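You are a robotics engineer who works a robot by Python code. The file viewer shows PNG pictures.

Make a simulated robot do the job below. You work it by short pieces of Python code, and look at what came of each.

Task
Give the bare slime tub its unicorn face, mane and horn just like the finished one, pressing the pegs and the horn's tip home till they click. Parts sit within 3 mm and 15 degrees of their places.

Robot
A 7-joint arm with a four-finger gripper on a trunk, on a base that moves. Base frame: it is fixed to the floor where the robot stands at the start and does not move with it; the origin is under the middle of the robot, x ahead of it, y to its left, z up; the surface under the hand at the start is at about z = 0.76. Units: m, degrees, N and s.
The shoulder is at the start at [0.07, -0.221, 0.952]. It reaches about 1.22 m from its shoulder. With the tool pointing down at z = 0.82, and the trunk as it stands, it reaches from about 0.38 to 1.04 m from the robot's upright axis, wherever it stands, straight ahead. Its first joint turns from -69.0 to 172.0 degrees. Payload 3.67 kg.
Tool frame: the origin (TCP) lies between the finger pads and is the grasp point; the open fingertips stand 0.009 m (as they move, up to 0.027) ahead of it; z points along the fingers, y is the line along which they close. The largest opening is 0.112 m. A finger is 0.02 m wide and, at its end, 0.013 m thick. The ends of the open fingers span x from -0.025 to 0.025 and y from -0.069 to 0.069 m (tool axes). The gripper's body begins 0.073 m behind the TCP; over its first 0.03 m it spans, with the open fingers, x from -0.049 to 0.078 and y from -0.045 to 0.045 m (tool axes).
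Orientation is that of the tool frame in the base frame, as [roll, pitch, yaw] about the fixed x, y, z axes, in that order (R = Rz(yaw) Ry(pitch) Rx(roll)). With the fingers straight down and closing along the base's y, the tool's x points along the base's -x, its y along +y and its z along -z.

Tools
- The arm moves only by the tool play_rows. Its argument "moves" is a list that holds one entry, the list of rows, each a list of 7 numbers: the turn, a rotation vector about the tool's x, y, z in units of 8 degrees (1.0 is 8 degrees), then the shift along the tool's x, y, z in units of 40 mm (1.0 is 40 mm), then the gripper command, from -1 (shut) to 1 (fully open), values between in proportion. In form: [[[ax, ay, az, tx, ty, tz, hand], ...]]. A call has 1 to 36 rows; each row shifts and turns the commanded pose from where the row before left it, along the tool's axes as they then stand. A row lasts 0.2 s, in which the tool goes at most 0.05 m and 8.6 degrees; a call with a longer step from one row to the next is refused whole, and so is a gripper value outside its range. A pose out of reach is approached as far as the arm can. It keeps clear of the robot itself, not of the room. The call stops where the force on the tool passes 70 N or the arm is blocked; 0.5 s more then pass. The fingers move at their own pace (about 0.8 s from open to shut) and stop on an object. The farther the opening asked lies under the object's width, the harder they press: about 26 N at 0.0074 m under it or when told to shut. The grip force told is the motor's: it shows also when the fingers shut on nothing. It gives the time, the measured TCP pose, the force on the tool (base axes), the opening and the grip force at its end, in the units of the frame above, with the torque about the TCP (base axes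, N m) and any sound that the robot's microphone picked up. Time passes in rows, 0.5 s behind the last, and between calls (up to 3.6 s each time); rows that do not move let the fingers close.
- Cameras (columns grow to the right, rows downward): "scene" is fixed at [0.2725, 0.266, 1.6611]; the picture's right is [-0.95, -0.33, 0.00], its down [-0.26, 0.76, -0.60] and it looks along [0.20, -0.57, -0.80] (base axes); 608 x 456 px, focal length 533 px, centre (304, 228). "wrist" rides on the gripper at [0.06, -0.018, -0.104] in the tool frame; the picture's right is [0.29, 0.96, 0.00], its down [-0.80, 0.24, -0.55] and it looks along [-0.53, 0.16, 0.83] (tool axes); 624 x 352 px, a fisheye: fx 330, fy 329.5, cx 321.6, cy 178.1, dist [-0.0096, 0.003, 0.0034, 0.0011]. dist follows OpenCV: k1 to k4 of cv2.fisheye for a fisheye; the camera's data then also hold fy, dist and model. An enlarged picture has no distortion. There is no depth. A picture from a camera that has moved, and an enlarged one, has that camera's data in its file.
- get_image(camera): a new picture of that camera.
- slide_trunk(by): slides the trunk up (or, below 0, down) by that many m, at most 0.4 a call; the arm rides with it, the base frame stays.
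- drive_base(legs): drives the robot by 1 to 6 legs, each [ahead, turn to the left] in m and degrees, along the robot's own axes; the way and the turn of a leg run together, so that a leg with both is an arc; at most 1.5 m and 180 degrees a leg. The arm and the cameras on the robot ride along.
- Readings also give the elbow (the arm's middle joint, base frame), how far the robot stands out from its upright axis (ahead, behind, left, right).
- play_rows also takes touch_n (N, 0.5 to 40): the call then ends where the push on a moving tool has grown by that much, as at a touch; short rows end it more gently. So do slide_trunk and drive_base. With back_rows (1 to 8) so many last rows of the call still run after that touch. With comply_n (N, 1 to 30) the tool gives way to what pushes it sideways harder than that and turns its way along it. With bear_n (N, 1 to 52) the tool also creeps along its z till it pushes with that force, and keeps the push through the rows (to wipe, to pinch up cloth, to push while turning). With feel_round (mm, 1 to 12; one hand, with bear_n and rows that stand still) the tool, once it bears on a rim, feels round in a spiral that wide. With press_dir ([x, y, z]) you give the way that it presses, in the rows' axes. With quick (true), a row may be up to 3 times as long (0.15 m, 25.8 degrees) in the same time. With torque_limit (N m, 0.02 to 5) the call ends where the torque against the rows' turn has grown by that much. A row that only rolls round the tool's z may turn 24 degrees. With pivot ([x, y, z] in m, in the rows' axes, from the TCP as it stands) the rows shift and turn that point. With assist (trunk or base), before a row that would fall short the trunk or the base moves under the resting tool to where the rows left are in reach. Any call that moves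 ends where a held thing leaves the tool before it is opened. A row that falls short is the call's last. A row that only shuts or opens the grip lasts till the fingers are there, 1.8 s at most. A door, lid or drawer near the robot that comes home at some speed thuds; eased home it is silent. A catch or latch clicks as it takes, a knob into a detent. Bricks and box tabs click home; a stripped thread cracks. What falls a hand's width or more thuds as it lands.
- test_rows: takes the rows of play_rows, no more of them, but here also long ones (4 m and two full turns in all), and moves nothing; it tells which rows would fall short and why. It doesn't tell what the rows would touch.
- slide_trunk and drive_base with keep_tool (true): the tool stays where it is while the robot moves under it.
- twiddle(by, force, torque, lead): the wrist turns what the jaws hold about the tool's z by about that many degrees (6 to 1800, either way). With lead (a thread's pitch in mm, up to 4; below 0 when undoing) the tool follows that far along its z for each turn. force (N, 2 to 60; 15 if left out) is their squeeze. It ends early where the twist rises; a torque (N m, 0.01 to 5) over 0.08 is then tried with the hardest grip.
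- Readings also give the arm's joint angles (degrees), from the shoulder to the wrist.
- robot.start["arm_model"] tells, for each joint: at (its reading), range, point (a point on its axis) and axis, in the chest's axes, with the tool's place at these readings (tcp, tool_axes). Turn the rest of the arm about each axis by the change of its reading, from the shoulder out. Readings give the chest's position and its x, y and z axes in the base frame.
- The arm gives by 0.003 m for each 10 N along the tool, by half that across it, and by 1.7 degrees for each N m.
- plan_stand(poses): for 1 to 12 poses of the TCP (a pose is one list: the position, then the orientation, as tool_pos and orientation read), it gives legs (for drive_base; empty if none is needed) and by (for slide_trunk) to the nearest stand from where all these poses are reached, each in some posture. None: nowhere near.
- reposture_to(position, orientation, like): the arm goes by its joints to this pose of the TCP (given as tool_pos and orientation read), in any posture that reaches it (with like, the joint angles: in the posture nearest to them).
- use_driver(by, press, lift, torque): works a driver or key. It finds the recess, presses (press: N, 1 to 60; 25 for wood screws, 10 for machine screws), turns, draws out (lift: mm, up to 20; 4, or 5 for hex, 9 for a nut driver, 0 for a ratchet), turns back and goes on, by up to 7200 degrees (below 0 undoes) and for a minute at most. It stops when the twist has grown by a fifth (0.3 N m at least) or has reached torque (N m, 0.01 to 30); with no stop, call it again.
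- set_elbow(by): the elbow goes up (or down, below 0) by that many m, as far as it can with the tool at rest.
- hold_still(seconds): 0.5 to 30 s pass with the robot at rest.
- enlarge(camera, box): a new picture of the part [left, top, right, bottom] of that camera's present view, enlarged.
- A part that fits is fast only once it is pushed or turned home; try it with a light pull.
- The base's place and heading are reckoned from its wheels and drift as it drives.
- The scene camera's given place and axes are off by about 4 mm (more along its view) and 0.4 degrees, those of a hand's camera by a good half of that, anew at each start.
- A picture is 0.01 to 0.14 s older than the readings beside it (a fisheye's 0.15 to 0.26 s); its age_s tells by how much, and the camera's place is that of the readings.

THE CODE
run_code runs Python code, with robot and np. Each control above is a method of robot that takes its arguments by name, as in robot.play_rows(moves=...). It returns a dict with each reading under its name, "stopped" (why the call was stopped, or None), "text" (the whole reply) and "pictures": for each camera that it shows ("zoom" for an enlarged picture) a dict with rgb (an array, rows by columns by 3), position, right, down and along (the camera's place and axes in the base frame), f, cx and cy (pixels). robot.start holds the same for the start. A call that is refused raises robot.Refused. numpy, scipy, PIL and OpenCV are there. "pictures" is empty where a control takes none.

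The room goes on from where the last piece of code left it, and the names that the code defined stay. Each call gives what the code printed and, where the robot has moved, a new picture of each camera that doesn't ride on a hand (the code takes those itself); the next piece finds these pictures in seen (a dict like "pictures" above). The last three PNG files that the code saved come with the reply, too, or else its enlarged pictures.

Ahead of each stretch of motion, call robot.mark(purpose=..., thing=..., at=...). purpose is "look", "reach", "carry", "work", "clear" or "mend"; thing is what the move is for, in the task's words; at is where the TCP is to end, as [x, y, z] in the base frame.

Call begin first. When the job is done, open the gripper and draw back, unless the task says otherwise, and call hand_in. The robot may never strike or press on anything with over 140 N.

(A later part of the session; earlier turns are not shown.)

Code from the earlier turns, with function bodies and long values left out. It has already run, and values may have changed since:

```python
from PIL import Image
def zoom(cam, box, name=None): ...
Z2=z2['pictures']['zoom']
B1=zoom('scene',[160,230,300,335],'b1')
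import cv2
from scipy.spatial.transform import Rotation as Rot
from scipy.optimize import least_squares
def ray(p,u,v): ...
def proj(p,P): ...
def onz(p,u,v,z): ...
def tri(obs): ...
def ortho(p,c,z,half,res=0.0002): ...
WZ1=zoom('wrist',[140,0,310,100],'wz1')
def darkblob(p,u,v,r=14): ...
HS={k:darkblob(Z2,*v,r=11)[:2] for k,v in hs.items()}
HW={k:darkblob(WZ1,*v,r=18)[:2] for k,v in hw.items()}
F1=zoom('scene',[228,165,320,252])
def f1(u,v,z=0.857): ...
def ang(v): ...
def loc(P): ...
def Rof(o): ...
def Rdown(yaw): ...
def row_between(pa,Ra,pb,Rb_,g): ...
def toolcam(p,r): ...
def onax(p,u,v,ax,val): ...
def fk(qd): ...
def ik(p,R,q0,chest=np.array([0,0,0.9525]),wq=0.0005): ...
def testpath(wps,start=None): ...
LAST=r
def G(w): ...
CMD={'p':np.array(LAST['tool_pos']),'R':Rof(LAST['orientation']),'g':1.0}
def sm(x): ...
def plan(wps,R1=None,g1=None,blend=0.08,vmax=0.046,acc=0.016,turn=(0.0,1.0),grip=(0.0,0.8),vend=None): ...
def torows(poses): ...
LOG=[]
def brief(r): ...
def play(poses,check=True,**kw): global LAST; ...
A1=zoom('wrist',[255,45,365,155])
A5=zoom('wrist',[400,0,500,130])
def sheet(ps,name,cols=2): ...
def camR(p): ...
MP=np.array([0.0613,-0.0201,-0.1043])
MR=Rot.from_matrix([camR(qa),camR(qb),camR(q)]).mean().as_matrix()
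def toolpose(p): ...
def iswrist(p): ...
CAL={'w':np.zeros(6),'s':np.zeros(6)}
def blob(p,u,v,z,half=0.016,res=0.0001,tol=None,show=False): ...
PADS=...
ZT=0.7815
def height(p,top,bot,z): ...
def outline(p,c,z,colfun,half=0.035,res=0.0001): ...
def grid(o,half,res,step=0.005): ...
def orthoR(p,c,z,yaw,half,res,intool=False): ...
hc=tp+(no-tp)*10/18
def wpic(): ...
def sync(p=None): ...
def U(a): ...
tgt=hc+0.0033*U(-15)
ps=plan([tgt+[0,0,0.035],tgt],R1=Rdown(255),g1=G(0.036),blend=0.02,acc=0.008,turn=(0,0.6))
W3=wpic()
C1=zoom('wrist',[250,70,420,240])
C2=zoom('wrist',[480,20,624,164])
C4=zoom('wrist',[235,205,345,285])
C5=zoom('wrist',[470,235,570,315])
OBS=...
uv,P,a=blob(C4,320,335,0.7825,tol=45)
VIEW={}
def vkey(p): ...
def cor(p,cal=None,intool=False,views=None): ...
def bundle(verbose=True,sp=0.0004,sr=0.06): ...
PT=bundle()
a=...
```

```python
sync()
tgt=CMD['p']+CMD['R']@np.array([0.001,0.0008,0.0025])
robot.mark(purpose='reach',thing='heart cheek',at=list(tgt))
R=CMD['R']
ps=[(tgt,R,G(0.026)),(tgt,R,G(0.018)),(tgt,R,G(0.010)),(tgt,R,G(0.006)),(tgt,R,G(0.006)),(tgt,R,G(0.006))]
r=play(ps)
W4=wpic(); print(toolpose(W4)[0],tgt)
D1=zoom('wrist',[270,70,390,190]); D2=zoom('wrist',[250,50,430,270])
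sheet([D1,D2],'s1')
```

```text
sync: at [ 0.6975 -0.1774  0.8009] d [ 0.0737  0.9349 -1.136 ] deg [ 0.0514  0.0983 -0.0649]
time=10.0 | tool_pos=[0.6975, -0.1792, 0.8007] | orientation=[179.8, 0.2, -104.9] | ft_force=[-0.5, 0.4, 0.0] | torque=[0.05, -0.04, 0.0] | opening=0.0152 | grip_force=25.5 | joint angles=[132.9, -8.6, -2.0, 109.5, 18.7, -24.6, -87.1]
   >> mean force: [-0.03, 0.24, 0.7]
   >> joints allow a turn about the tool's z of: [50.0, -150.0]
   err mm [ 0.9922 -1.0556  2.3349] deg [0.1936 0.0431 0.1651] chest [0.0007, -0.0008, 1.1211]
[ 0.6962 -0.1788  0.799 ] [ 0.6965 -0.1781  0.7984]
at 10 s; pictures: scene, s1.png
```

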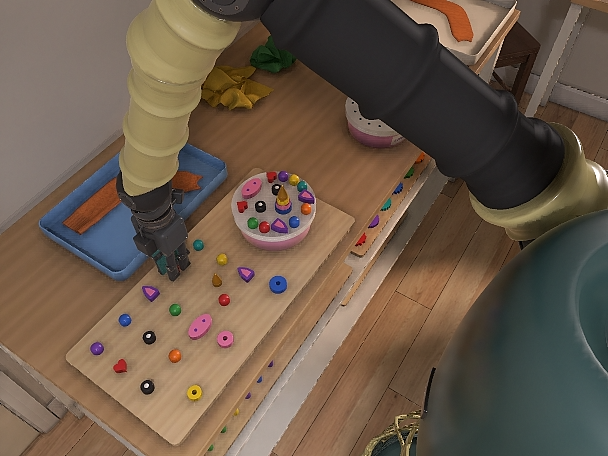

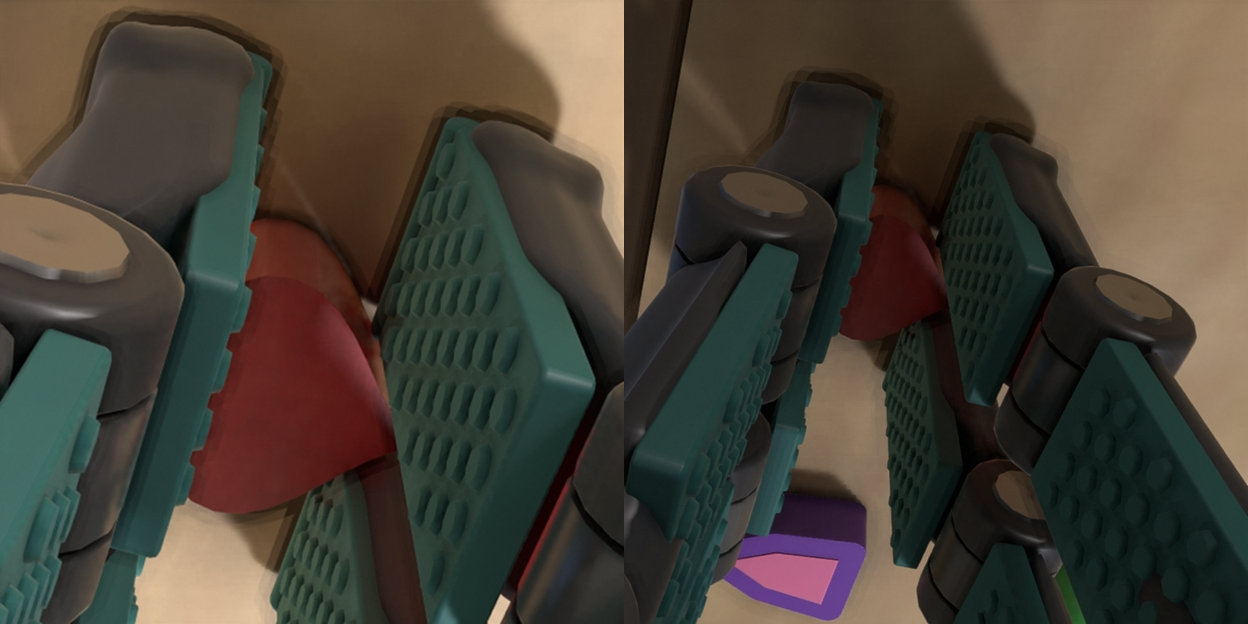

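```python
print(LAST['pictures'].keys(), LAST.keys())
for r in LOG:
    if 'wrist' in r['pictures']:
        q=toolcam(r['pictures']['wrist'],r); print(q['position'],q['right'],q['along'])
for r in LOG:
    pp,RR,_=fk(np.array(r['joint angles'])); print(pp+r['chest position'],r['tool_pos'])
print(LAST['text'])
print(toolpose(wpic())[0])
```

```text
dict_keys([]) dict_keys(['stopped', 'text', 'time', 'tool_pos', 'orientation', 'ft_force', 'mean force', 'torque', 'opening', 'grip_force', 'joint angles', 'elbow', "joints allow a turn about the tool's z of", 'trunk travel left (down, up)', 'robot x, y, heading', 'stands out', 'chest position', 'chest axes', 'pictures'])
[ 0.6938 -0.1832  0.881 ] [0.6949, -0.1823, 0.8823]
[ 0.6996 -0.1777  0.8024] [0.6991, -0.1774, 0.8013]
[ 0.6981 -0.1791  0.8   ] [0.6975, -0.1792, 0.8007]
time: 10.0
tool_pos: [0.6975, -0.1792, 0.8007]
orientation: [179.8, 0.2, -104.9]
ft_force: [-0.5, 0.4, 0.0]
mean force: [-0.03, 0.24, 0.7]
torque: [0.05, -0.04, 0.0]
opening: 0.0152
grip_force: 25.5
joint angles: [132.9, -8.6, -2.0, 109.5, 18.7, -24.6, -87.1]
elbow: [0.4709, -0.1431, 1.4447]
joints allow a turn about the tool's z of: [50.0, -150.0]
trunk travel left (down, up): [-0.57, 0.27]
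robot x, y, heading: [0.0019, 0.0017, -0.1]
stands out: [0.761, 0.28, 0.3, 0.3]
chest position: [0.0007, -0.0008, 1.1211]
chest axes: [[1.0, 0.0, -0.0002], [0.0, 1.0, 0.0002], [0.0002, -0.0002, 1.0]]
[ 0.6962 -0.1788  0.799 ]
at 10 s; pictures: none, as the robot has not moved
```

```python
sync()
PICK_Z=CMD['p'][2]
UP=-9.25
hB=onz(cor(Z2),*HS['heartB'],0.8239); print(hB)
tgt=hB+0.0036*U(UP); tgt[2]=0.925
robot.mark(purpose='carry',thing='heart cheek',at=list(tgt))
p=CMD['p'].copy(); R=CMD['R']; g=CMD['g']
pre=[(p+[0,0,dz],R,g) for dz in (0.004,0.012,0.026)]
CMD['p']=pre[-1][0]
ps=plan([[p[0],p[1],0.98],[0.45,-0.62,0.98],tgt],R1=Rdown(270+UP),blend=[0.09,0.1],turn=(0.15,0.9))
CMD['p']=p
print(len(ps)); 
r=play(pre+ps)
W5=wpic(); print(toolpose(W5)[0],tgt)
Image.fromarray(W5['rgb']).resize((1248,704),Image.LANCZOS).save('w.png')
E0=zoom('wrist',[270,70,390,190]); SZ=zoom('scene',[355,45,435,125])
sheet([E0,SZ],'s1')
```

```text
sync: at [ 0.6962 -0.1788  0.799 ] d [-0.338  -0.6133  0.6524] deg [0.1274 0.1483 0.0045]
[ 0.37   -0.7602  0.8239]
20
time=15.8 | tool_pos=[0.3775, -0.7627, 0.9275] | orientation=[-180.0, -0.1, -99.2] | ft_force=[0.5, 0.2, 0.4] | torque=[-0.03, -0.03, -0.01] | opening=0.0152 | grip_force=25.8 | joint angles=[163.5, 31.0, -54.7, 111.8, -5.9, -33.6, -136.2]
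   >> joints allow a turn about the tool's z of: [360.0, -40.0]
   err mm [ 3.942  -1.9029  2.5   ] deg [-0.0987  0.016   0.05  ] chest [0.0006, -0.0012, 1.1215]
[ 0.375  -0.7613  0.9256] [ 0.3736 -0.7608  0.925 ]
at 16 s; pictures: scene, w.png, s1.png
```

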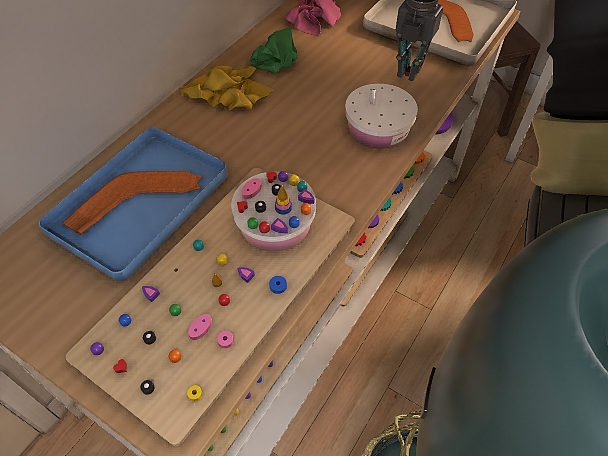

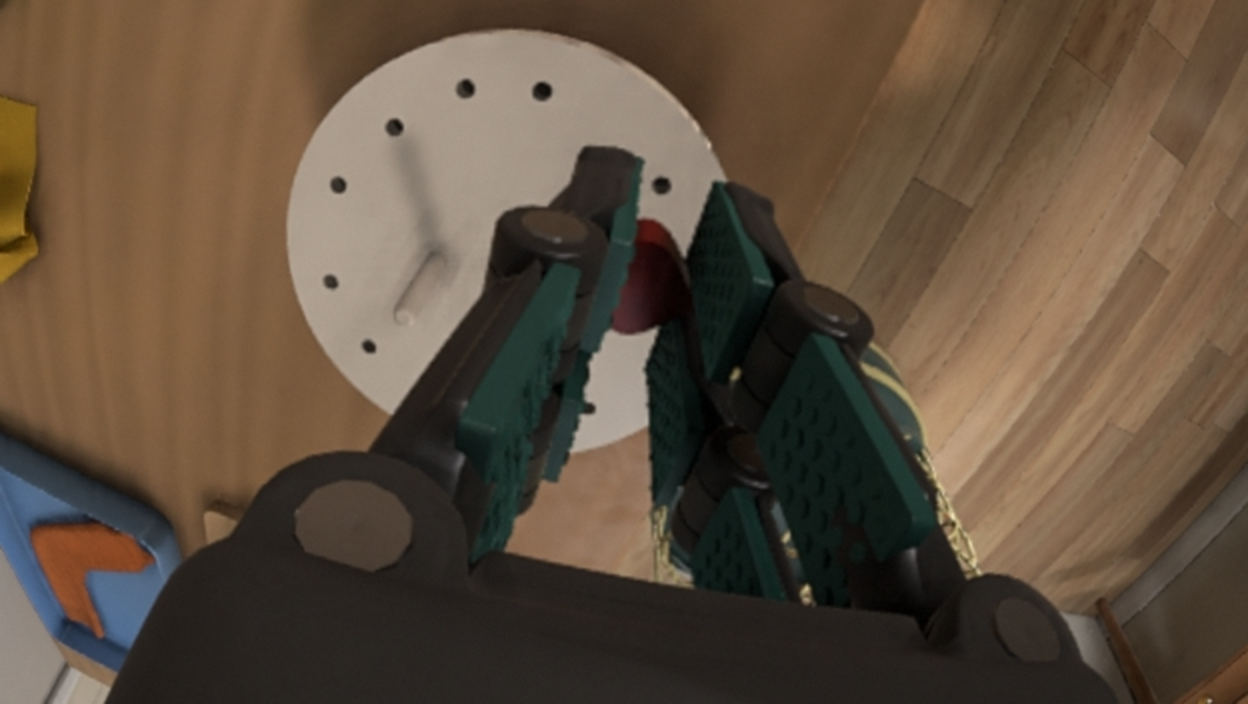

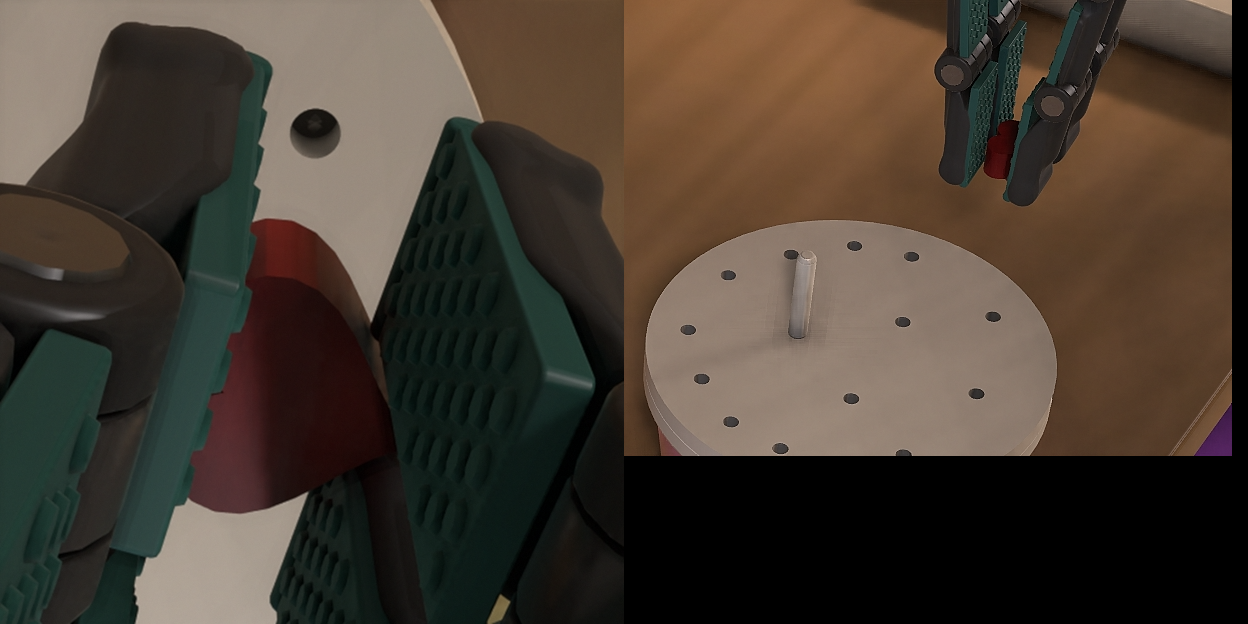

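```python
HP={k:onz(cor(Z2),*HS[k],0.8239) for k in HS}
def holeobs(p,k,P=None,rad=0.003,search=0.003,ret=False):
    """fit the rim of a hole in the picture rectified at the lid's height"""
    P=HP[k] if P is None else P; pc=cor(p); res=0.00005; half=0.009
    o=ortho(pc,P,P[2],half,res).astype(float).mean(2); n=o.shape[0]; o=cv2.GaussianBlur(o,(0,0),2)
    from scipy.ndimage import map_coordinates
    bg=np.percentile(o,70); m=(o<0.55*bg).astype(np.uint8)
    nl,lab,stt,cen=cv2.connectedComponentsWithStats(m)
    cand=[i for i in range(1,nl) if 0.25*np.pi*(rad/res)**2<stt[i,4]<1.5*np.pi*(rad/res)**2 and np.hypot(*(cen[i]-n/2))<(search+0.0015)/res]
    if not cand: return None
    c=cen[min(cand,key=lambda i:np.hypot(*(cen[i]-n/2)))].copy()
    th=np.linspace(0,2*np.pi,72,endpoint=False); rr=np.arange(0.3*rad/res,1.7*rad/res,0.5)
    for it in range(3):
        pts=[]
        for t in th:
            pr=map_coordinates(o,[c[1]+rr*np.sin(t),c[0]+rr*np.cos(t)],order=1,mode='nearest')
            out=np.median(pr[-15:]); 
            if out<0.75*bg: continue
            idx=np.nonzero(pr<0.88*out)[0]
            if len(idx)==0 or idx[-1]>len(rr)-12: continue
            gr=np.gradient(pr); a=max(idx[-1]-14,0); j=a+np.argmax(gr[a:idx[-1]+6])
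            pts.append([c[0]+rr[j]*np.cos(t),c[1]+rr[j]*np.sin(t)])
        pts=np.array(pts)
        if len(pts)<45: return None
        s=least_squares(lambda x:np.hypot(pts[:,0]-x[0],pts[:,1]-x[1])-x[2],[*c,rad/res],loss='cauchy',f_scale=1.5); c=s.x[:2]
    Q=np.array([P[0]+(c[0]-n/2)*res,P[1]-(c[1]-n/2)*res,P[2]]); bad=np.percentile(np.abs(s.fun),75)*res*1e3
    return tuple(proj(pc,Q)),Q,s.x[2]*res*1e3,bad
def zoomat(P,base,size=104,cam='wrist'):
    u,v=proj(cor(base),P); H,Wd=base['rgb'].shape[:2]
    sx,sy=(size,size) if cam=='wrist' else (size,size*0.75)
    l=np.clip(u-sx/2,0,Wd-sx); t=np.clip(v-sy/2,0,H-sy)
    return zoom(cam,[float(l),float(t),float(l+sx),float(t+sy)])
ims=[]
for k in ('heartB','green','red','earB','blue','orange','earA'):
    z=zoomat(HP[k],W5,70); h=holeobs(z,k)
    print(k,None if h is None else ((h[1]-HP[k])*1e3,round(h[2],2),round(h[3],3)))
    if h: OBS.append(('h_'+k,z,*h[0]))
OBS[:]=[o for o in OBS if o[1] is not WZ1 or not o[0].startswith('h_')]
for k in HW:
    h=holeobs(WZ1,k); print('W0',k,None if h is None else ((h[1]-HP[k])*1e3,round(h[2],2),round(h[3],3),np.array(h[0])-HW[k]))
    OBS.append(('h_'+k,WZ1,*(h[0] if h else HW[k])))
zp=zoomat(PT['post'],W5,70); zs=zoom('scene',[395,60,425,82.5]); zb=zoom('scene',[160,255,196,282])
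sheet([zp,zs,zb],'s1',3)
```

```text
heartB (array([-1.1727,  2.8499,  0.    ]), np.float64(3.27), np.float64(0.022))
green (array([-1.0933,  2.7288,  0.    ]), np.float64(3.28), np.float64(0.016))
red (array([-0.9897,  2.5821,  0.    ]), np.float64(3.28), np.float64(0.005))
earB (array([-0.7988,  2.2879,  0.    ]), np.float64(3.28), np.float64(0.014))
blue (array([-0.7456,  2.3026,  0.    ]), np.float64(3.27), np.float64(0.023))
orange (array([-0.8077,  2.1491,  0.    ]), np.float64(3.27), np.float64(0.018))
earA (array([-0.8858,  2.0731,  0.    ]), np.float64(3.27), np.float64(0.019))
W0 heartA (array([-0.0639, -0.1001,  0.    ]), np.float64(3.22), np.float64(0.037), array([-0.2049,  0.0382]))
W0 purple (array([ 0.0103, -0.0676,  0.    ]), np.float64(3.23), np.float64(0.03), array([-0.1939,  0.1713]))
W0 yellow (array([ 0.1281, -0.1415,  0.    ]), np.float64(3.22), np.float64(0.031), array([-0.0983,  0.1233]))
W0 teal (array([ 0.21  , -0.2591,  0.    ]), np.float64(3.21), np.float64(0.03), array([-0.1736,  0.1221]))
W0 earA (array([ 0.275, -0.303,  0.   ]), np.float64(3.21), np.float64(0.035), array([-0.1673,  0.0825]))
W0 orange (array([ 0.3122, -0.2997,  0.    ]), np.float64(3.21), np.float64(0.04), array([-0.1633,  0.1522]))
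W0 earB (array([ 0.3324, -0.4229,  0.    ]), np.float64(3.23), np.float64(0.026), array([-2.7092,  0.7172]))
W0 red (array([ 0.1238, -0.1689,  0.    ]), np.float64(3.23), np.float64(0.033), array([-0.2994,  0.1045]))
W0 green (array([ 0.0674, -0.0865,  0.    ]), np.float64(3.24), np.float64(0.042), array([-0.27  ,  0.0736]))
W0 snout (array([-0.1059, -0.0645,  0.    ]), np.float64(3.23), np.float64(0.016), array([-0.2331,  0.0499]))
W0 eyeA (array([ 0.0439, -0.1177,  0.    ]), np.float64(3.23), np.float64(0.028), array([-0.2133,  0.0882]))
W0 eyeB (array([ 0.0426, -0.056 ,  0.    ]), np.float64(3.24), np.float64(0.032), array([-0.2854,  0.0758]))
at 16 s; pictures: s1.png
```

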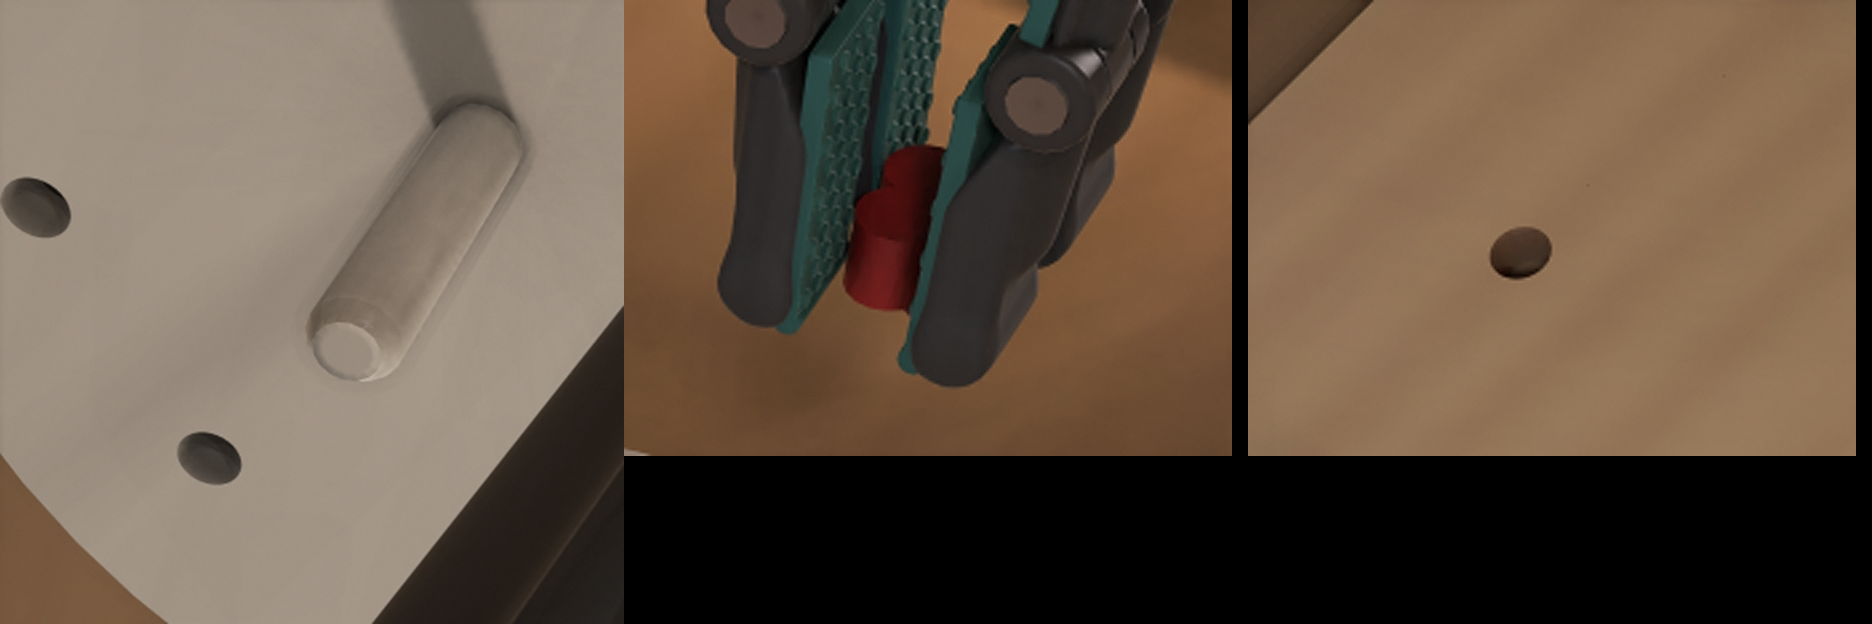

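```python
OBS.append(('post',zp,346,349))
PT=bundle(sp=0.0008,sr=0.1)
ZL=np.mean([PT[k][2] for k in PT if k.startswith('h_')])
tp,no=onz(cor(A1),453,324,0.7812),onz(cor(A1),315,285,0.7812)
for z in (0.768,0.769,0.770):
    hb=onz(cor(zb),1520-1248,252,z); print('board hole',hb,(Rot.from_euler('z',-ang(no-tp),degrees=True).as_matrix()@(hb-tp))[:2]*1e3)
print('heart fin',[ (k,loc(onz(F1,(u+0.5)/2-0.5,(v+0.5)/2-0.5,0.857))) for k,u,v in (('tip',529,78),('tip',219,386))])
sheet([grid(orthoR(E0,[0,0,0],0.0178,0,0.02,0.00007,intool=True),0.02,0.00007),grid(orthoR(E0,[0,0,0],0.0298,0,0.02,0.00007,intool=True),0.02,0.00007)],'s1')
```

```text
wrist [ 0.7915  1.1557 -0.5807] [ 0.1981  0.1565 -0.055 ] sd [0.2799 0.2415 0.7429] [0.086  0.0879 0.0584] 
scene [-0.9851  6.6923 -0.8178] [ 0.091  -0.0204 -0.0267] pads [ 8.5481 26.2204 25.0284  5.0593  0.411 ] rms 0.060789034689481034 mm; pad rms 0.10841061246343656
 view [ 0.366  -0.6174  1.1875] [-0.0216  0.6042 -0.992 ] [0.0864 0.0905 0.0307]
 view [ 0.3849 -0.8246  1.0302] [ 0.6183 -0.9316 -0.3085] [ 0.0182 -0.0154  0.0303]
 view [ 0.6967 -0.2469  0.9845] [-0.718  -0.2756  0.7897] [ 0.0531  0.01   -0.1889]
 view [ 0.7012 -0.2419  0.9051] [0.1462 0.3207 0.5073] [-0.0021 -0.0636 -0.0092]
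apex [ 0.6049 -0.1774  0.8042] [0.52 0.62 0.95]
ear1 [ 0.5583 -0.2106  0.7829] [0.52 0.6  0.96]
ear2 [ 0.7134 -0.1124  0.7828] [0.59 0.72 1.01]
eye1 [ 0.6708 -0.0304  0.7834] [0.63 0.8  1.03]
eye2 [0.6294 0.0515 0.7834] [0.69 0.89 1.11]
h1notch [ 0.7011 -0.1794  0.7825] [0.56 0.84 1.62]
h1tip [ 0.684  -0.1747  0.7814] [0.56 0.81 1.47]
h_blue [ 0.4816 -0.7483  0.8243] [0.59 0.64 0.96]
h_earA [ 0.4744 -0.6814  0.8243] [0.55 0.58 0.96]
h_earB [ 0.4598 -0.7701  0.8243] [0.6  0.66 0.96]
h_eyeA [ 0.4133 -0.6896  0.8243] [0.56 0.6  0.96]
h_eyeB [ 0.4045 -0.7429  0.8243] [0.6  0.65 0.96]
h_green [ 0.4109 -0.7854  0.8244] [0.62 0.68 0.96]
h_heartA [ 0.3852 -0.6637  0.8243] [0.56 0.59 0.96]
h_heartB [ 0.3696 -0.7585  0.8244] [0.62 0.67 0.96]
h_orange [ 0.4881 -0.7091  0.8243] [0.57 0.6  0.96]
h_purple [ 0.4082 -0.6513  0.8243] [0.54 0.57 0.96]
h_red [ 0.4357 -0.7845  0.8244] [0.61 0.68 0.96]
h_snout [ 0.3655 -0.7091  0.8243] [0.59 0.63 0.96]
h_teal [ 0.4561 -0.6601  0.8243] [0.54 0.57 0.96]
h_yellow [ 0.433  -0.6512  0.8243] [0.54 0.57 0.96]
post [ 0.4444 -0.7221  0.8646] [0.57 0.61 0.94]
ringB [ 0.4909 -0.209   0.7815] [0.53 0.61 0.96]
ringP [ 0.5399 -0.0717  0.781 ] [0.59 0.74 1.02]
ringY [0.5488 0.0352 0.7819] [0.67 0.85 1.08]
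board hole [ 0.6956 -0.1788  0.768 ] [12.2746 -1.2418]
board hole [ 0.6952 -0.1783  0.769 ] [11.6876 -0.8711]
board hole [ 0.6947 -0.1778  0.77  ] [11.1005 -0.5004]
heart fin [('tip', array([-41.6687,  47.1976])), ('tip', array([-41.5137, -48.1612]))]
at 16 s; pictures: s1.png
```

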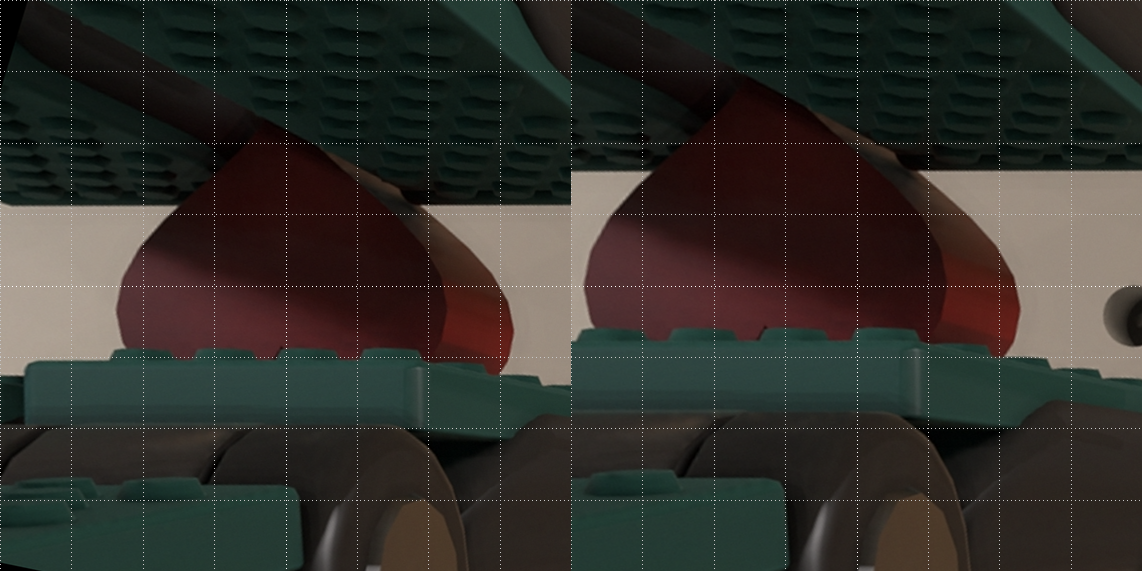

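```python
HP={k[2:]:PT[k].copy() for k in PT if k.startswith('h_')}
for k in HP: HP[k][2]=ZL
POST=PT['post'].copy()
UP=float(np.mean([ang(HP[a]-HP[b])-90 for a,b in (('eyeA','eyeB'),('heartA','heartB'),('earA','earB'),('teal','red'),('yellow','green'))])); print('UP',UP,'ZL',ZL)
FREE=set(HP)
def register(base=None,keys=None,verbose=True,extra=()):
    """tool pose in the frame of the lid's hole pattern, from the wrist picture"""
    base=base or wpic(); obs=list(extra); VIEW.pop(vkey(base),None)
    for k in (keys or sorted(FREE)):
        u,v=proj(cor(base),HP[k])
        if not(8<u<616 and 8<v<344): continue
        z=zoomat(HP[k],base,70); h=holeobs(z,k,search=0.004)
        if h and abs(h[2]-3.25)<0.2 and h[3]<0.07: obs.append((k,z,h[0],HP[k]))
    t,R=toolpose(base); key=vkey(base)
    def f(x):
        res=[]
        for k,z,uv,P in obs:
            pc=cor(z,views={key:x}); res+=list((proj(pc,P)-uv)/z['f']*np.linalg.norm(P-pc['position'])/0.00008)
        return np.r_[res,x[:2]/0.002,x[2]/0.001,x[3:5]/np.radians(0.12),x[5]/np.radians(0.3)]
    s=least_squares(f,np.zeros(6),x_scale=0.001,loss='soft_l1',f_scale=2); x=s.x
    VIEW[key]=x
    if verbose: print('   reg',[o[0] for o in obs],'shift',x[:3]*1e3,'rot',np.degrees(x[3:]),'rms',round(float(np.sqrt(np.mean(s.fun[:2*len(obs)]**2))*0.08),3) if obs else None)
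    REG['obs']=obs; REG['base']=base
    return t+x[:3],Rot.from_rotvec(x[3:]).as_matrix()@R
REG={}
t,R=register(W5); CMD.update(p=t,R=R)
Rt=Rdown(270+UP); STEM=np.array([0,0.0036,0])
tgt=HP['heartB']-Rt@STEM; tgt[2]=ZL+0.047
print(t,tgt)
robot.mark(purpose='carry',thing='heart cheek',at=list(tgt))
r=play(plan([tgt],R1=Rt,acc=0.007))
t,R=register(); print('off',(t-tgt)*1e3,Rot.from_matrix(R@Rt.T).as_rotvec(degrees=True))
Image.fromarray(REG['base']['rgb']).resize((1248,704),Image.LANCZOS).save('w.png')
sheet([zoom('scene',[385,75,425,105])],'s1',1)
```

```text
UP -9.338930994428896 ZL 0.8243196988545548
   reg ['blue', 'earA', 'earB', 'green', 'heartB', 'orange', 'red'] shift [ 0.6009 -1.0837 -0.4866] rot [ 0.1209 -0.0388  0.0363] rms 0.038
[ 0.3756 -0.7624  0.9251] [ 0.3731 -0.7591  0.8713]
time=17.4 | tool_pos=[0.3734, -0.7599, 0.8739] | orientation=[-180.0, -0.1, -99.2] | ft_force=[0.6, 0.9, 0.1] | torque=[-0.02, -0.01, 0.0] | opening=0.0152 | grip_force=25.7 | joint angles=[160.3, 34.8, -53.3, 112.5, -6.3, -28.2, -135.9]
   >> joints allow a turn about the tool's z of: [360.0, -50.0]
   err mm [ 0.2948 -0.8444  2.5803] deg [-0.0987  0.0161  0.1389] chest [-0.0004, -0.0012, 1.1231]
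   reg ['blue', 'earA', 'earB', 'green', 'heartA', 'orange', 'red'] shift [-0.5909  0.601   2.7758] rot [ 0.162   0.0597 -0.0431] rms 0.03
off [-0.4404  0.3626  3.4826] [-0.0714 -0.0265  0.0608]
at 17 s; pictures: scene, w.png, s1.png
```

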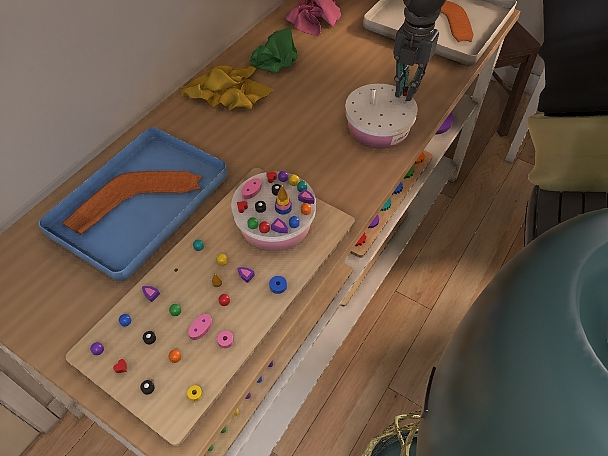

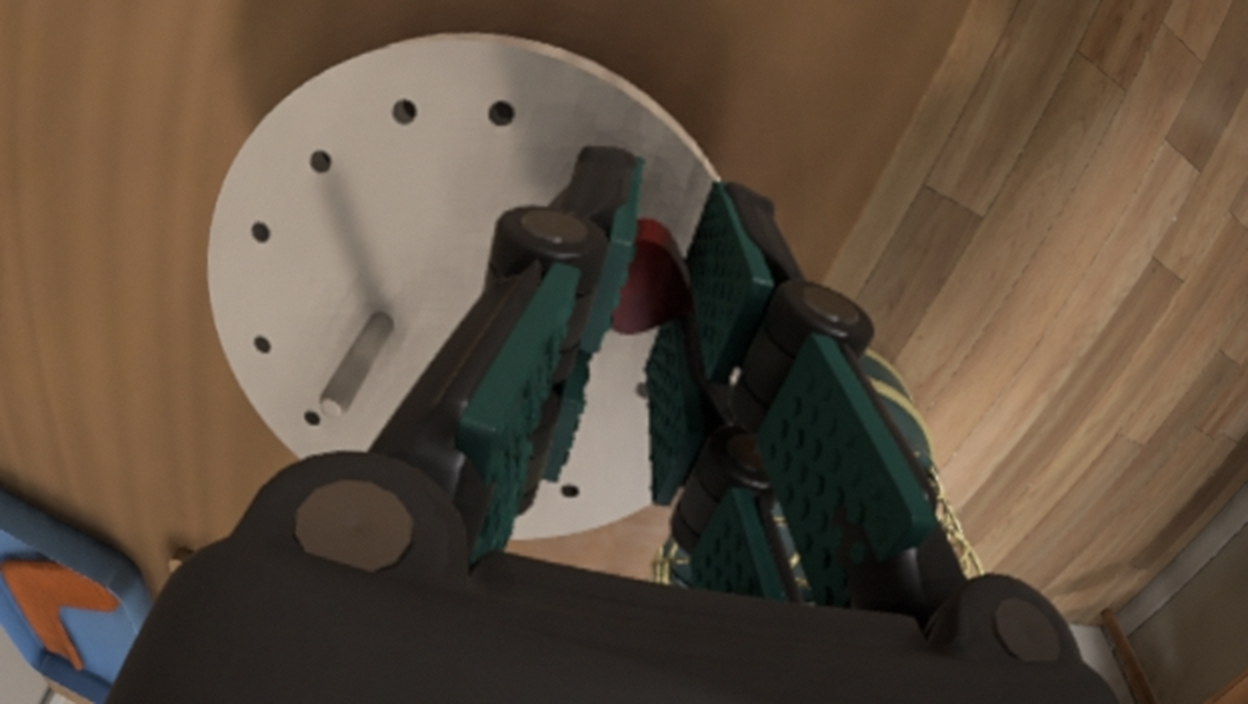

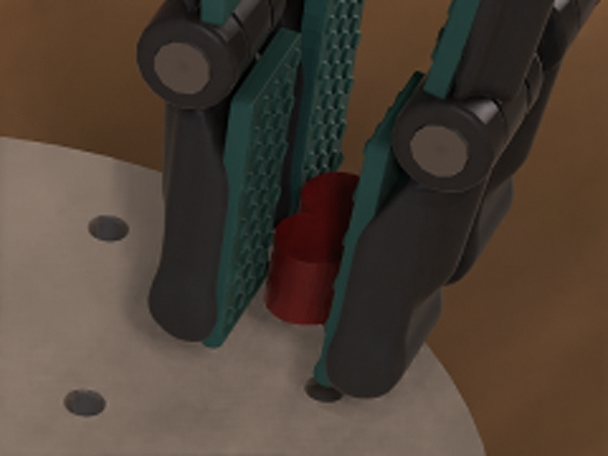

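```python
b0=REG['base']; print(toolpose(b0)[0],b0['age_s'])
t,R=register(); print('off',(t-tgt)*1e3,Rot.from_matrix(R@Rt.T).as_rotvec(degrees=True)); print(toolpose(REG['base'])[0],REG['base']['age_s'])
for k,z,uv,P in REG['obs']: OBS.append(('h_'+k,z,*uv))
PT2=bundle(verbose=False,sp=0.001,sr=0.1)
print({k:((PT2['h_'+k]-HP[k])*1e3).round(2) for k in HP})
```

```text
[ 0.3733 -0.7593  0.872 ] 0.238
   reg ['blue', 'earA', 'earB', 'green', 'heartA', 'orange', 'red'] shift [-0.5889  0.5994  2.7698] rot [ 0.1642  0.0595 -0.0421] rms 0.03
off [-0.4384  0.361   3.4765] [-0.0691 -0.0267  0.0618]
[ 0.3733 -0.7593  0.872 ] 0.238
wrist [ 0.8713  1.0758 -0.4278] [ 0.1674  0.0883 -0.0725] sd [0.2745 0.2222 0.7417] [0.0768 0.0822 0.0579] 
scene [-1.5005  6.0721 -0.774 ] [ 0.1322 -0.0344  0.0079] pads [ 8.53   26.1342 25.0153  5.0573  0.3756] rms 0.056498558031907 mm; pad rms 0.11323915261294051
 view [ 0.366  -0.6174  1.1875] [-0.0392  0.203  -1.5955] [0.1105 0.1127 0.0565]
 view [ 0.3831 -0.8226  0.9766] [-0.2649  0.4152  1.9492] [ 0.0572  0.0085 -0.0282]
 view [ 0.3849 -0.8246  1.0302] [ 0.9931 -1.2313 -1.0725] [-0.0024 -0.0172  0.0367]
 view [ 0.6967 -0.2469  0.9845] [-0.7158 -0.2641  0.5749] [ 0.0546 -0.0091 -0.1748]
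 view [ 0.7012 -0.2419  0.9051] [0.1609 0.4376 0.2832] [-0.0054 -0.0783  0.0026]
{'blue': array([ 0.34, -0.12, -0.82]), 'earA': array([ 0.32, -0.14, -0.86]), 'earB': array([ 0.37, -0.15, -0.84]), 'eyeA': array([ 0.31, -0.18, -0.84]), 'eyeB': array([ 0.34, -0.17, -0.82]), 'green': array([ 0.36, -0.15, -0.79]), 'heartA': array([ 0.29, -0.23, -0.88]), 'heartB': array([ 0.34, -0.17, -0.79]), 'orange': array([ 0.33, -0.13, -0.84]), 'purple': array([ 0.28, -0.19, -0.84]), 'red': array([ 0.36, -0.14, -0.81]), 'snout': array([ 0.31, -0.2 , -0.85]), 'teal': array([ 0.31, -0.16, -0.85]), 'yellow': array([ 0.29, -0.17, -0.84])}
at 17 s; pictures: 133_zoom.png, 134_zoom.png, 135_zoom.png
```

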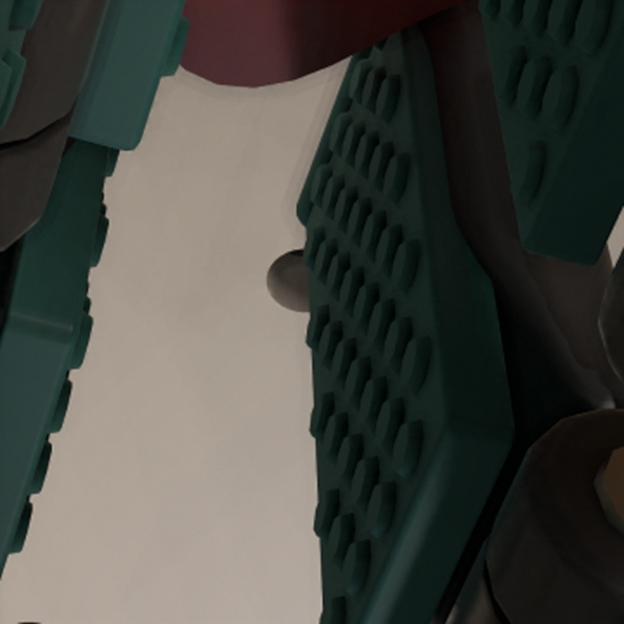

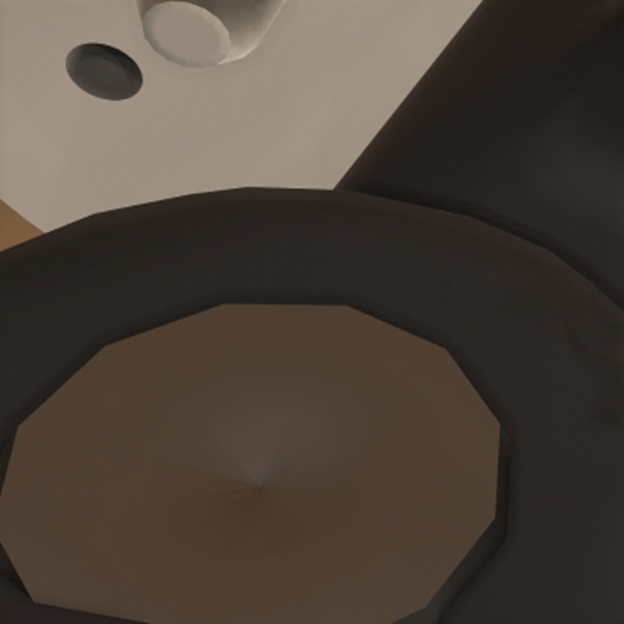

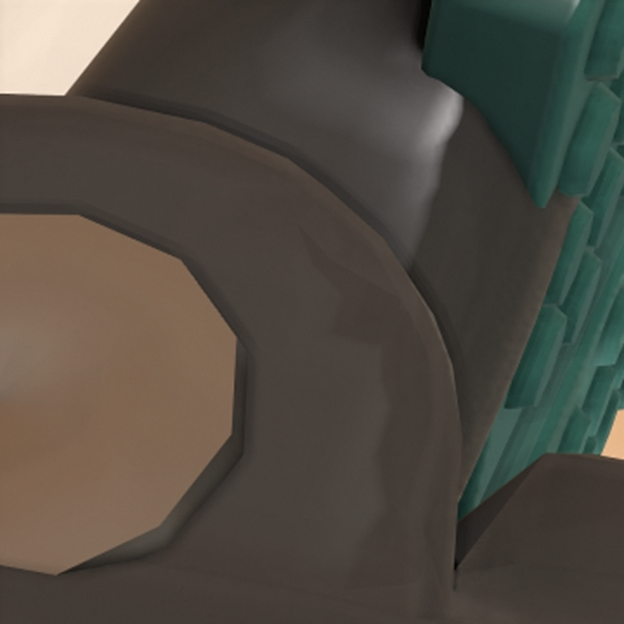

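```python
def blank(): Image.fromarray(np.zeros((8,8,3),np.uint8)).save('b.png')
PT=PT2; ZL=np.mean([PT[k][2] for k in PT if k.startswith('h_')]); HP={k[2:]:PT[k].copy() for k in PT if k.startswith('h_')}
for k in HP: HP[k][2]=ZL
tgt=HP['heartB']-Rt@STEM; tgt[2]=ZL+0.047
t,R=register(b0); print('before',t,'off',(t-tgt)*1e3)
r=robot.hold_still(seconds=0.5); brief(r)
t,R=register(); print('after',t,'off',(t-tgt)*1e3,Rot.from_matrix(R@Rt.T).as_rotvec(degrees=True)); print(toolpose(REG['base'])[0],REG['base']['age_s'])
blank()
```

```text
reg ['blue', 'earA', 'earB', 'green', 'heartA', 'orange', 'red'] shift [-0.2489  0.3485  1.9685] rot [ 0.1104  0.0296 -0.0102] rms 0.021
before [ 0.373  -0.7589  0.874 ] off [-0.4414  0.2788  3.5088]
time=17.9 | tool_pos=[0.3735, -0.7599, 0.874] | orientation=[-180.0, -0.1, -99.2] | ft_force=[-0.4, -0.5, -0.2] | torque=[0.05, -0.01, -0.01] | opening=0.0152 | grip_force=25.9 | joint angles=[160.3, 34.8, -53.3, 112.5, -6.3, -28.2, -135.9]
   >> mean force: [0.17, 0.36, -0.02]
   reg ['blue', 'earA', 'earB', 'green', 'heartA', 'orange', 'red'] shift [-0.3528  0.5997 -0.5036] rot [ 0.0634  0.0311 -0.0008] rms 0.024
after [ 0.3729 -0.7586  0.8717] off [-0.5628  0.6475  1.249 ] [-0.1603 -0.0449  0.1023]
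[ 0.3732 -0.7592  0.8722] 0.215
at 18 s; pictures: scene, b.png
```

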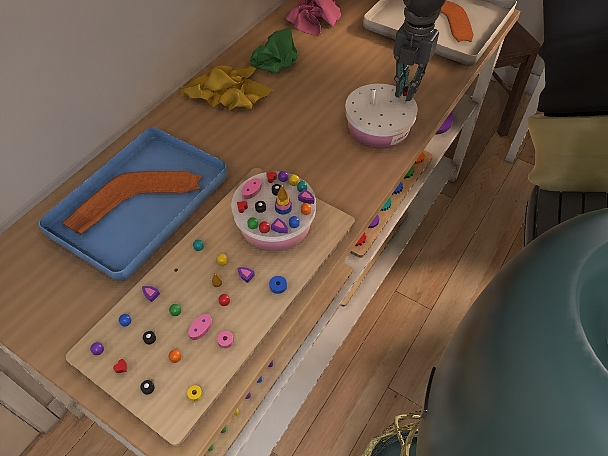

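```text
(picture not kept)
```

```python
CMD.update(p=t,R=R)
zc0=toolpose(REG['base'])[0]-t
home=tgt.copy(); home[2]=ZL+0.0295
robot.mark(purpose='work',thing='heart cheek',at=list(home))
g=CMD['g']
zs=np.arange(t[2]-0.002,home[2]-0.002,-0.0015)
ps=[(np.array([home[0],home[1],z]),Rt,g) for z in zs]
r=play(ps,touch_n=3,check=False)
print('height over home',(toolpose(wpic())[0]-zc0-home)*1e3)
sheet([zoom('scene',[385,75,425,105]),zoom('wrist',[270,70,390,190])],'s1')
```

```text
time=20.3 | tool_pos=[0.3739, -0.7598, 0.8609] | orientation=[-180.0, -0.1, -99.2] | ft_force=[0.2, -0.3, 1.2] | torque=[0.01, -0.01, -0.04] | opening=0.0152 | grip_force=25.9 | joint angles=[159.4, 35.7, -52.9, 112.2, -6.3, -27.3, -135.8]
   >> joints allow a turn about the tool's z of: [360.0, -50.0]
   >> stopped in row 9: the force on the tool changed by as much as was asked; the commanded pose now lies on the row's line, as far along as the tool got
   err mm [ 0.4518 -0.5758  9.1649] deg [-0.0987  0.0161  0.1389] chest [-0.0002, -0.0006, 1.121]
height over home [0.6643 1.2264 6.6934]
at 20 s; pictures: scene, s1.png
```

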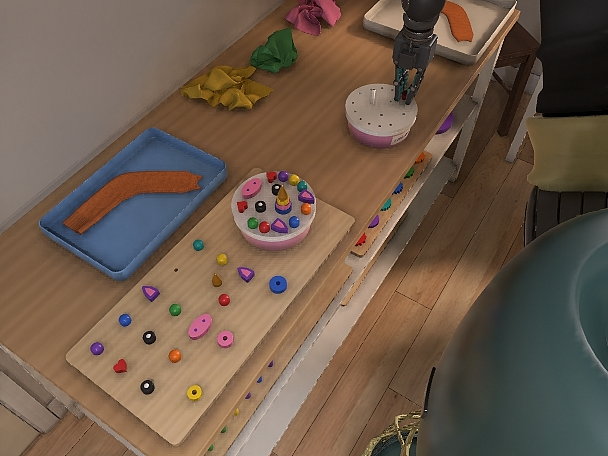

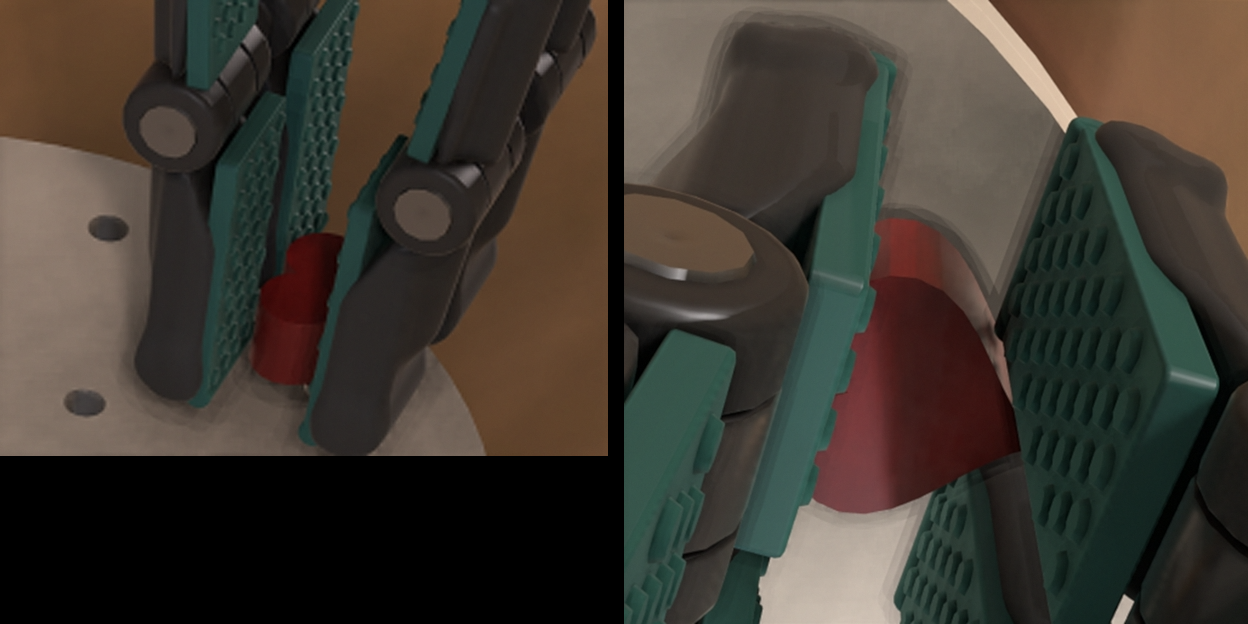

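```python
t,R=register(); print('off',(t-home)*1e3,Rot.from_matrix(R@Rt.T).as_rotvec(degrees=True))
z=zoom('scene',[399,96,411,105]); im=np.clip((z['rgb']/255.)**0.7*300,0,255).astype(np.uint8)
c=cor(z); 
th=np.linspace(0,2*np.pi,60); ring=HP['heartB']+0.00325*np.stack([np.cos(th),np.sin(th),0*th],1)
for u,v in proj(c,ring): cv2.circle(im,(int(u),int(v)),1,(0,255,0),-1)
sheet([im],'s1',1)
```

```text
reg ['blue', 'earA', 'earB', 'green', 'heartA', 'orange', 'red'] shift [-0.8387 -0.8416 -1.0404] rot [-0.0122 -0.0965 -0.07  ] rms 0.032
off [ 0.1784 -0.2149  6.1566] [-0.131  -0.0108  0.1034]
at 20 s; pictures: s1.png
```

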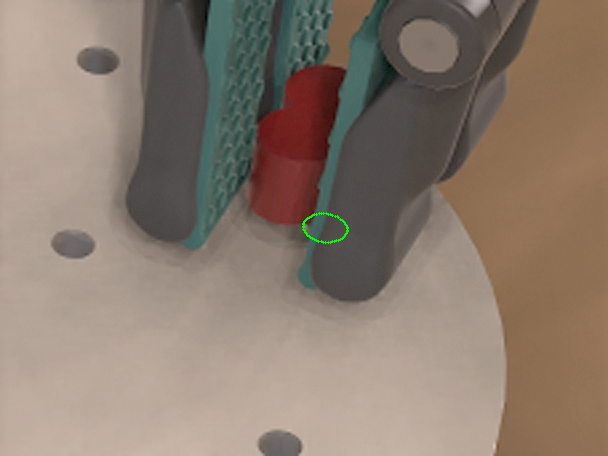

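```python
g=CMD['g']
r=robot.play_rows(moves=[[[0,0,0,0,0,0,g]]*6],bear_n=12); LAST=r; brief(r)
t,R=register(); print('off',(t-home)*1e3,Rot.from_matrix(R@Rt.T).as_rotvec(degrees=True))
sheet([zoom('scene',[385,75,425,105]),zoom('wrist',[270,70,390,190])],'s1')
```

```text
time=21.8 | tool_pos=[0.3753, -0.7606, 0.8604] | orientation=[179.9, 0.1, -99.2] | ft_force=[-0.4, -0.9, 13.2] | torque=[-0.05, 0.05, 0.0] | opening=0.0152 | grip_force=25.7 | joint angles=[159.2, 36.0, -52.8, 111.9, -6.5, -27.7, -135.8]
   >> mean force: [-0.82, -0.38, 9.91]
   >> joints allow a turn about the tool's z of: [360.0, -50.0]
   reg ['blue', 'earA', 'earB', 'green', 'heartA', 'orange', 'red'] shift [-0.4866  1.3098 -0.1313] rot [ 0.0461  0.0017 -0.0018] rms 0.032
off [ 0.2598 -0.6552  5.551 ] [0.0931 0.0939 0.1343]
at 22 s; pictures: scene, s1.png
```

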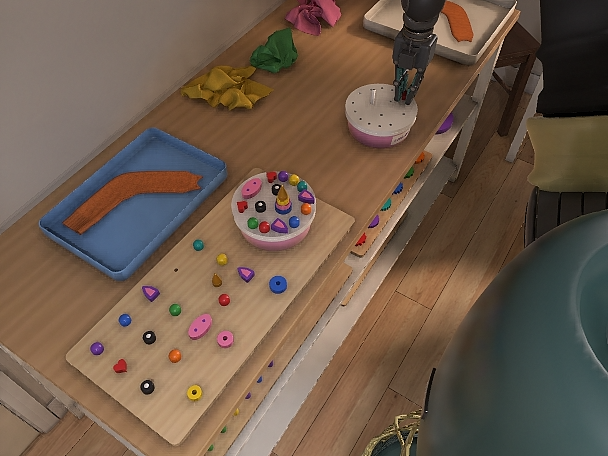

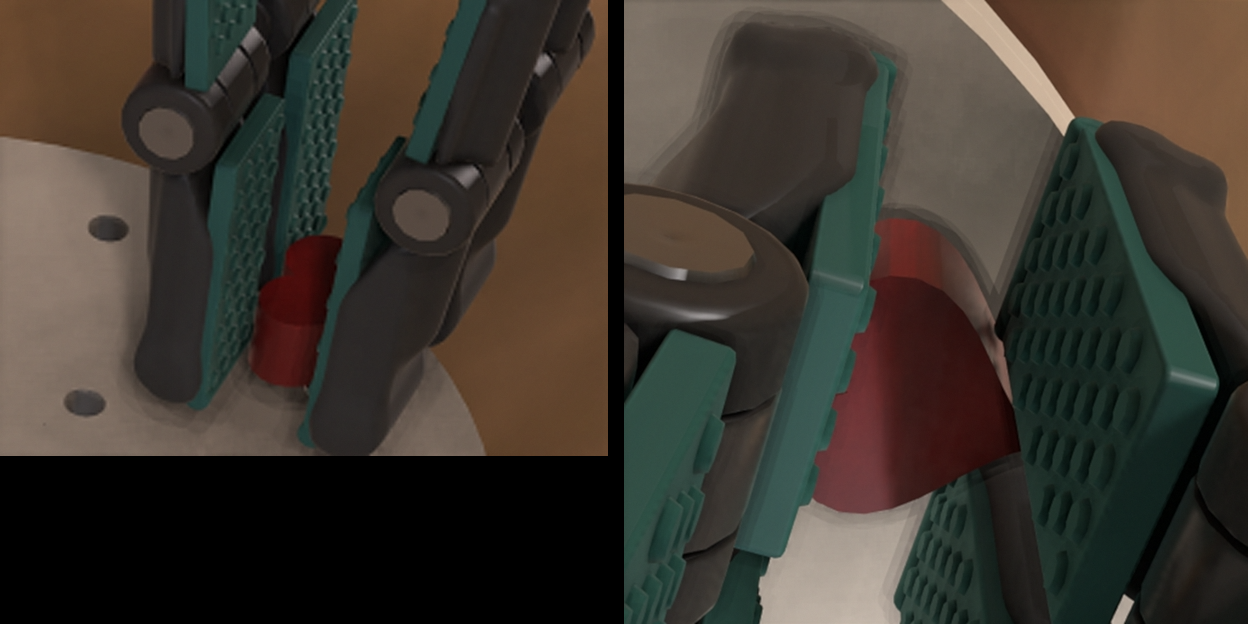

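```python
r=robot.play_rows(moves=[[[0,0,0,0,0,0,g]]*4],bear_n=18,feel_round=2.5); LAST=r; brief(r)
t,R=register(); print('off',(t-home)*1e3,Rot.from_matrix(R@Rt.T).as_rotvec(degrees=True))
sheet([zoom('scene',[385,75,425,105]),zoom('wrist',[270,70,390,190])],'s1')
```

```text
time=24.6 | tool_pos=[0.3736, -0.7598, 0.8547] | orientation=[179.9, 0.5, -99.0] | ft_force=[0.4, 0.2, 1.0] | torque=[0.02, -0.01, 0.02] | opening=0.0152 | grip_force=25.9 | joint angles=[159.4, 36.7, -52.7, 111.9, -6.8, -27.4, -135.8]
   >> mean force: [-1.54, -0.18, 8.95]
   >> joints allow a turn about the tool's z of: [360.0, -50.0]
   >> the tool went since the first touch: [-0.0012, 0.0006, -0.0064]
   >> heard: snap
   >> stopped in row 4: it sank and bears again, or is held from two sides; the commanded pose is now the measured one
   reg ['blue', 'earB', 'green', 'heartA', 'orange', 'red'] shift [-0.3514  0.9938 -1.1883] rot [ 0.1011  0.0452 -0.3023] rms 0.022
off [-1.2388  0.4313 -0.8032] [ 0.4386  0.01   -0.0206]
at 25 s; pictures: scene, s1.png
```

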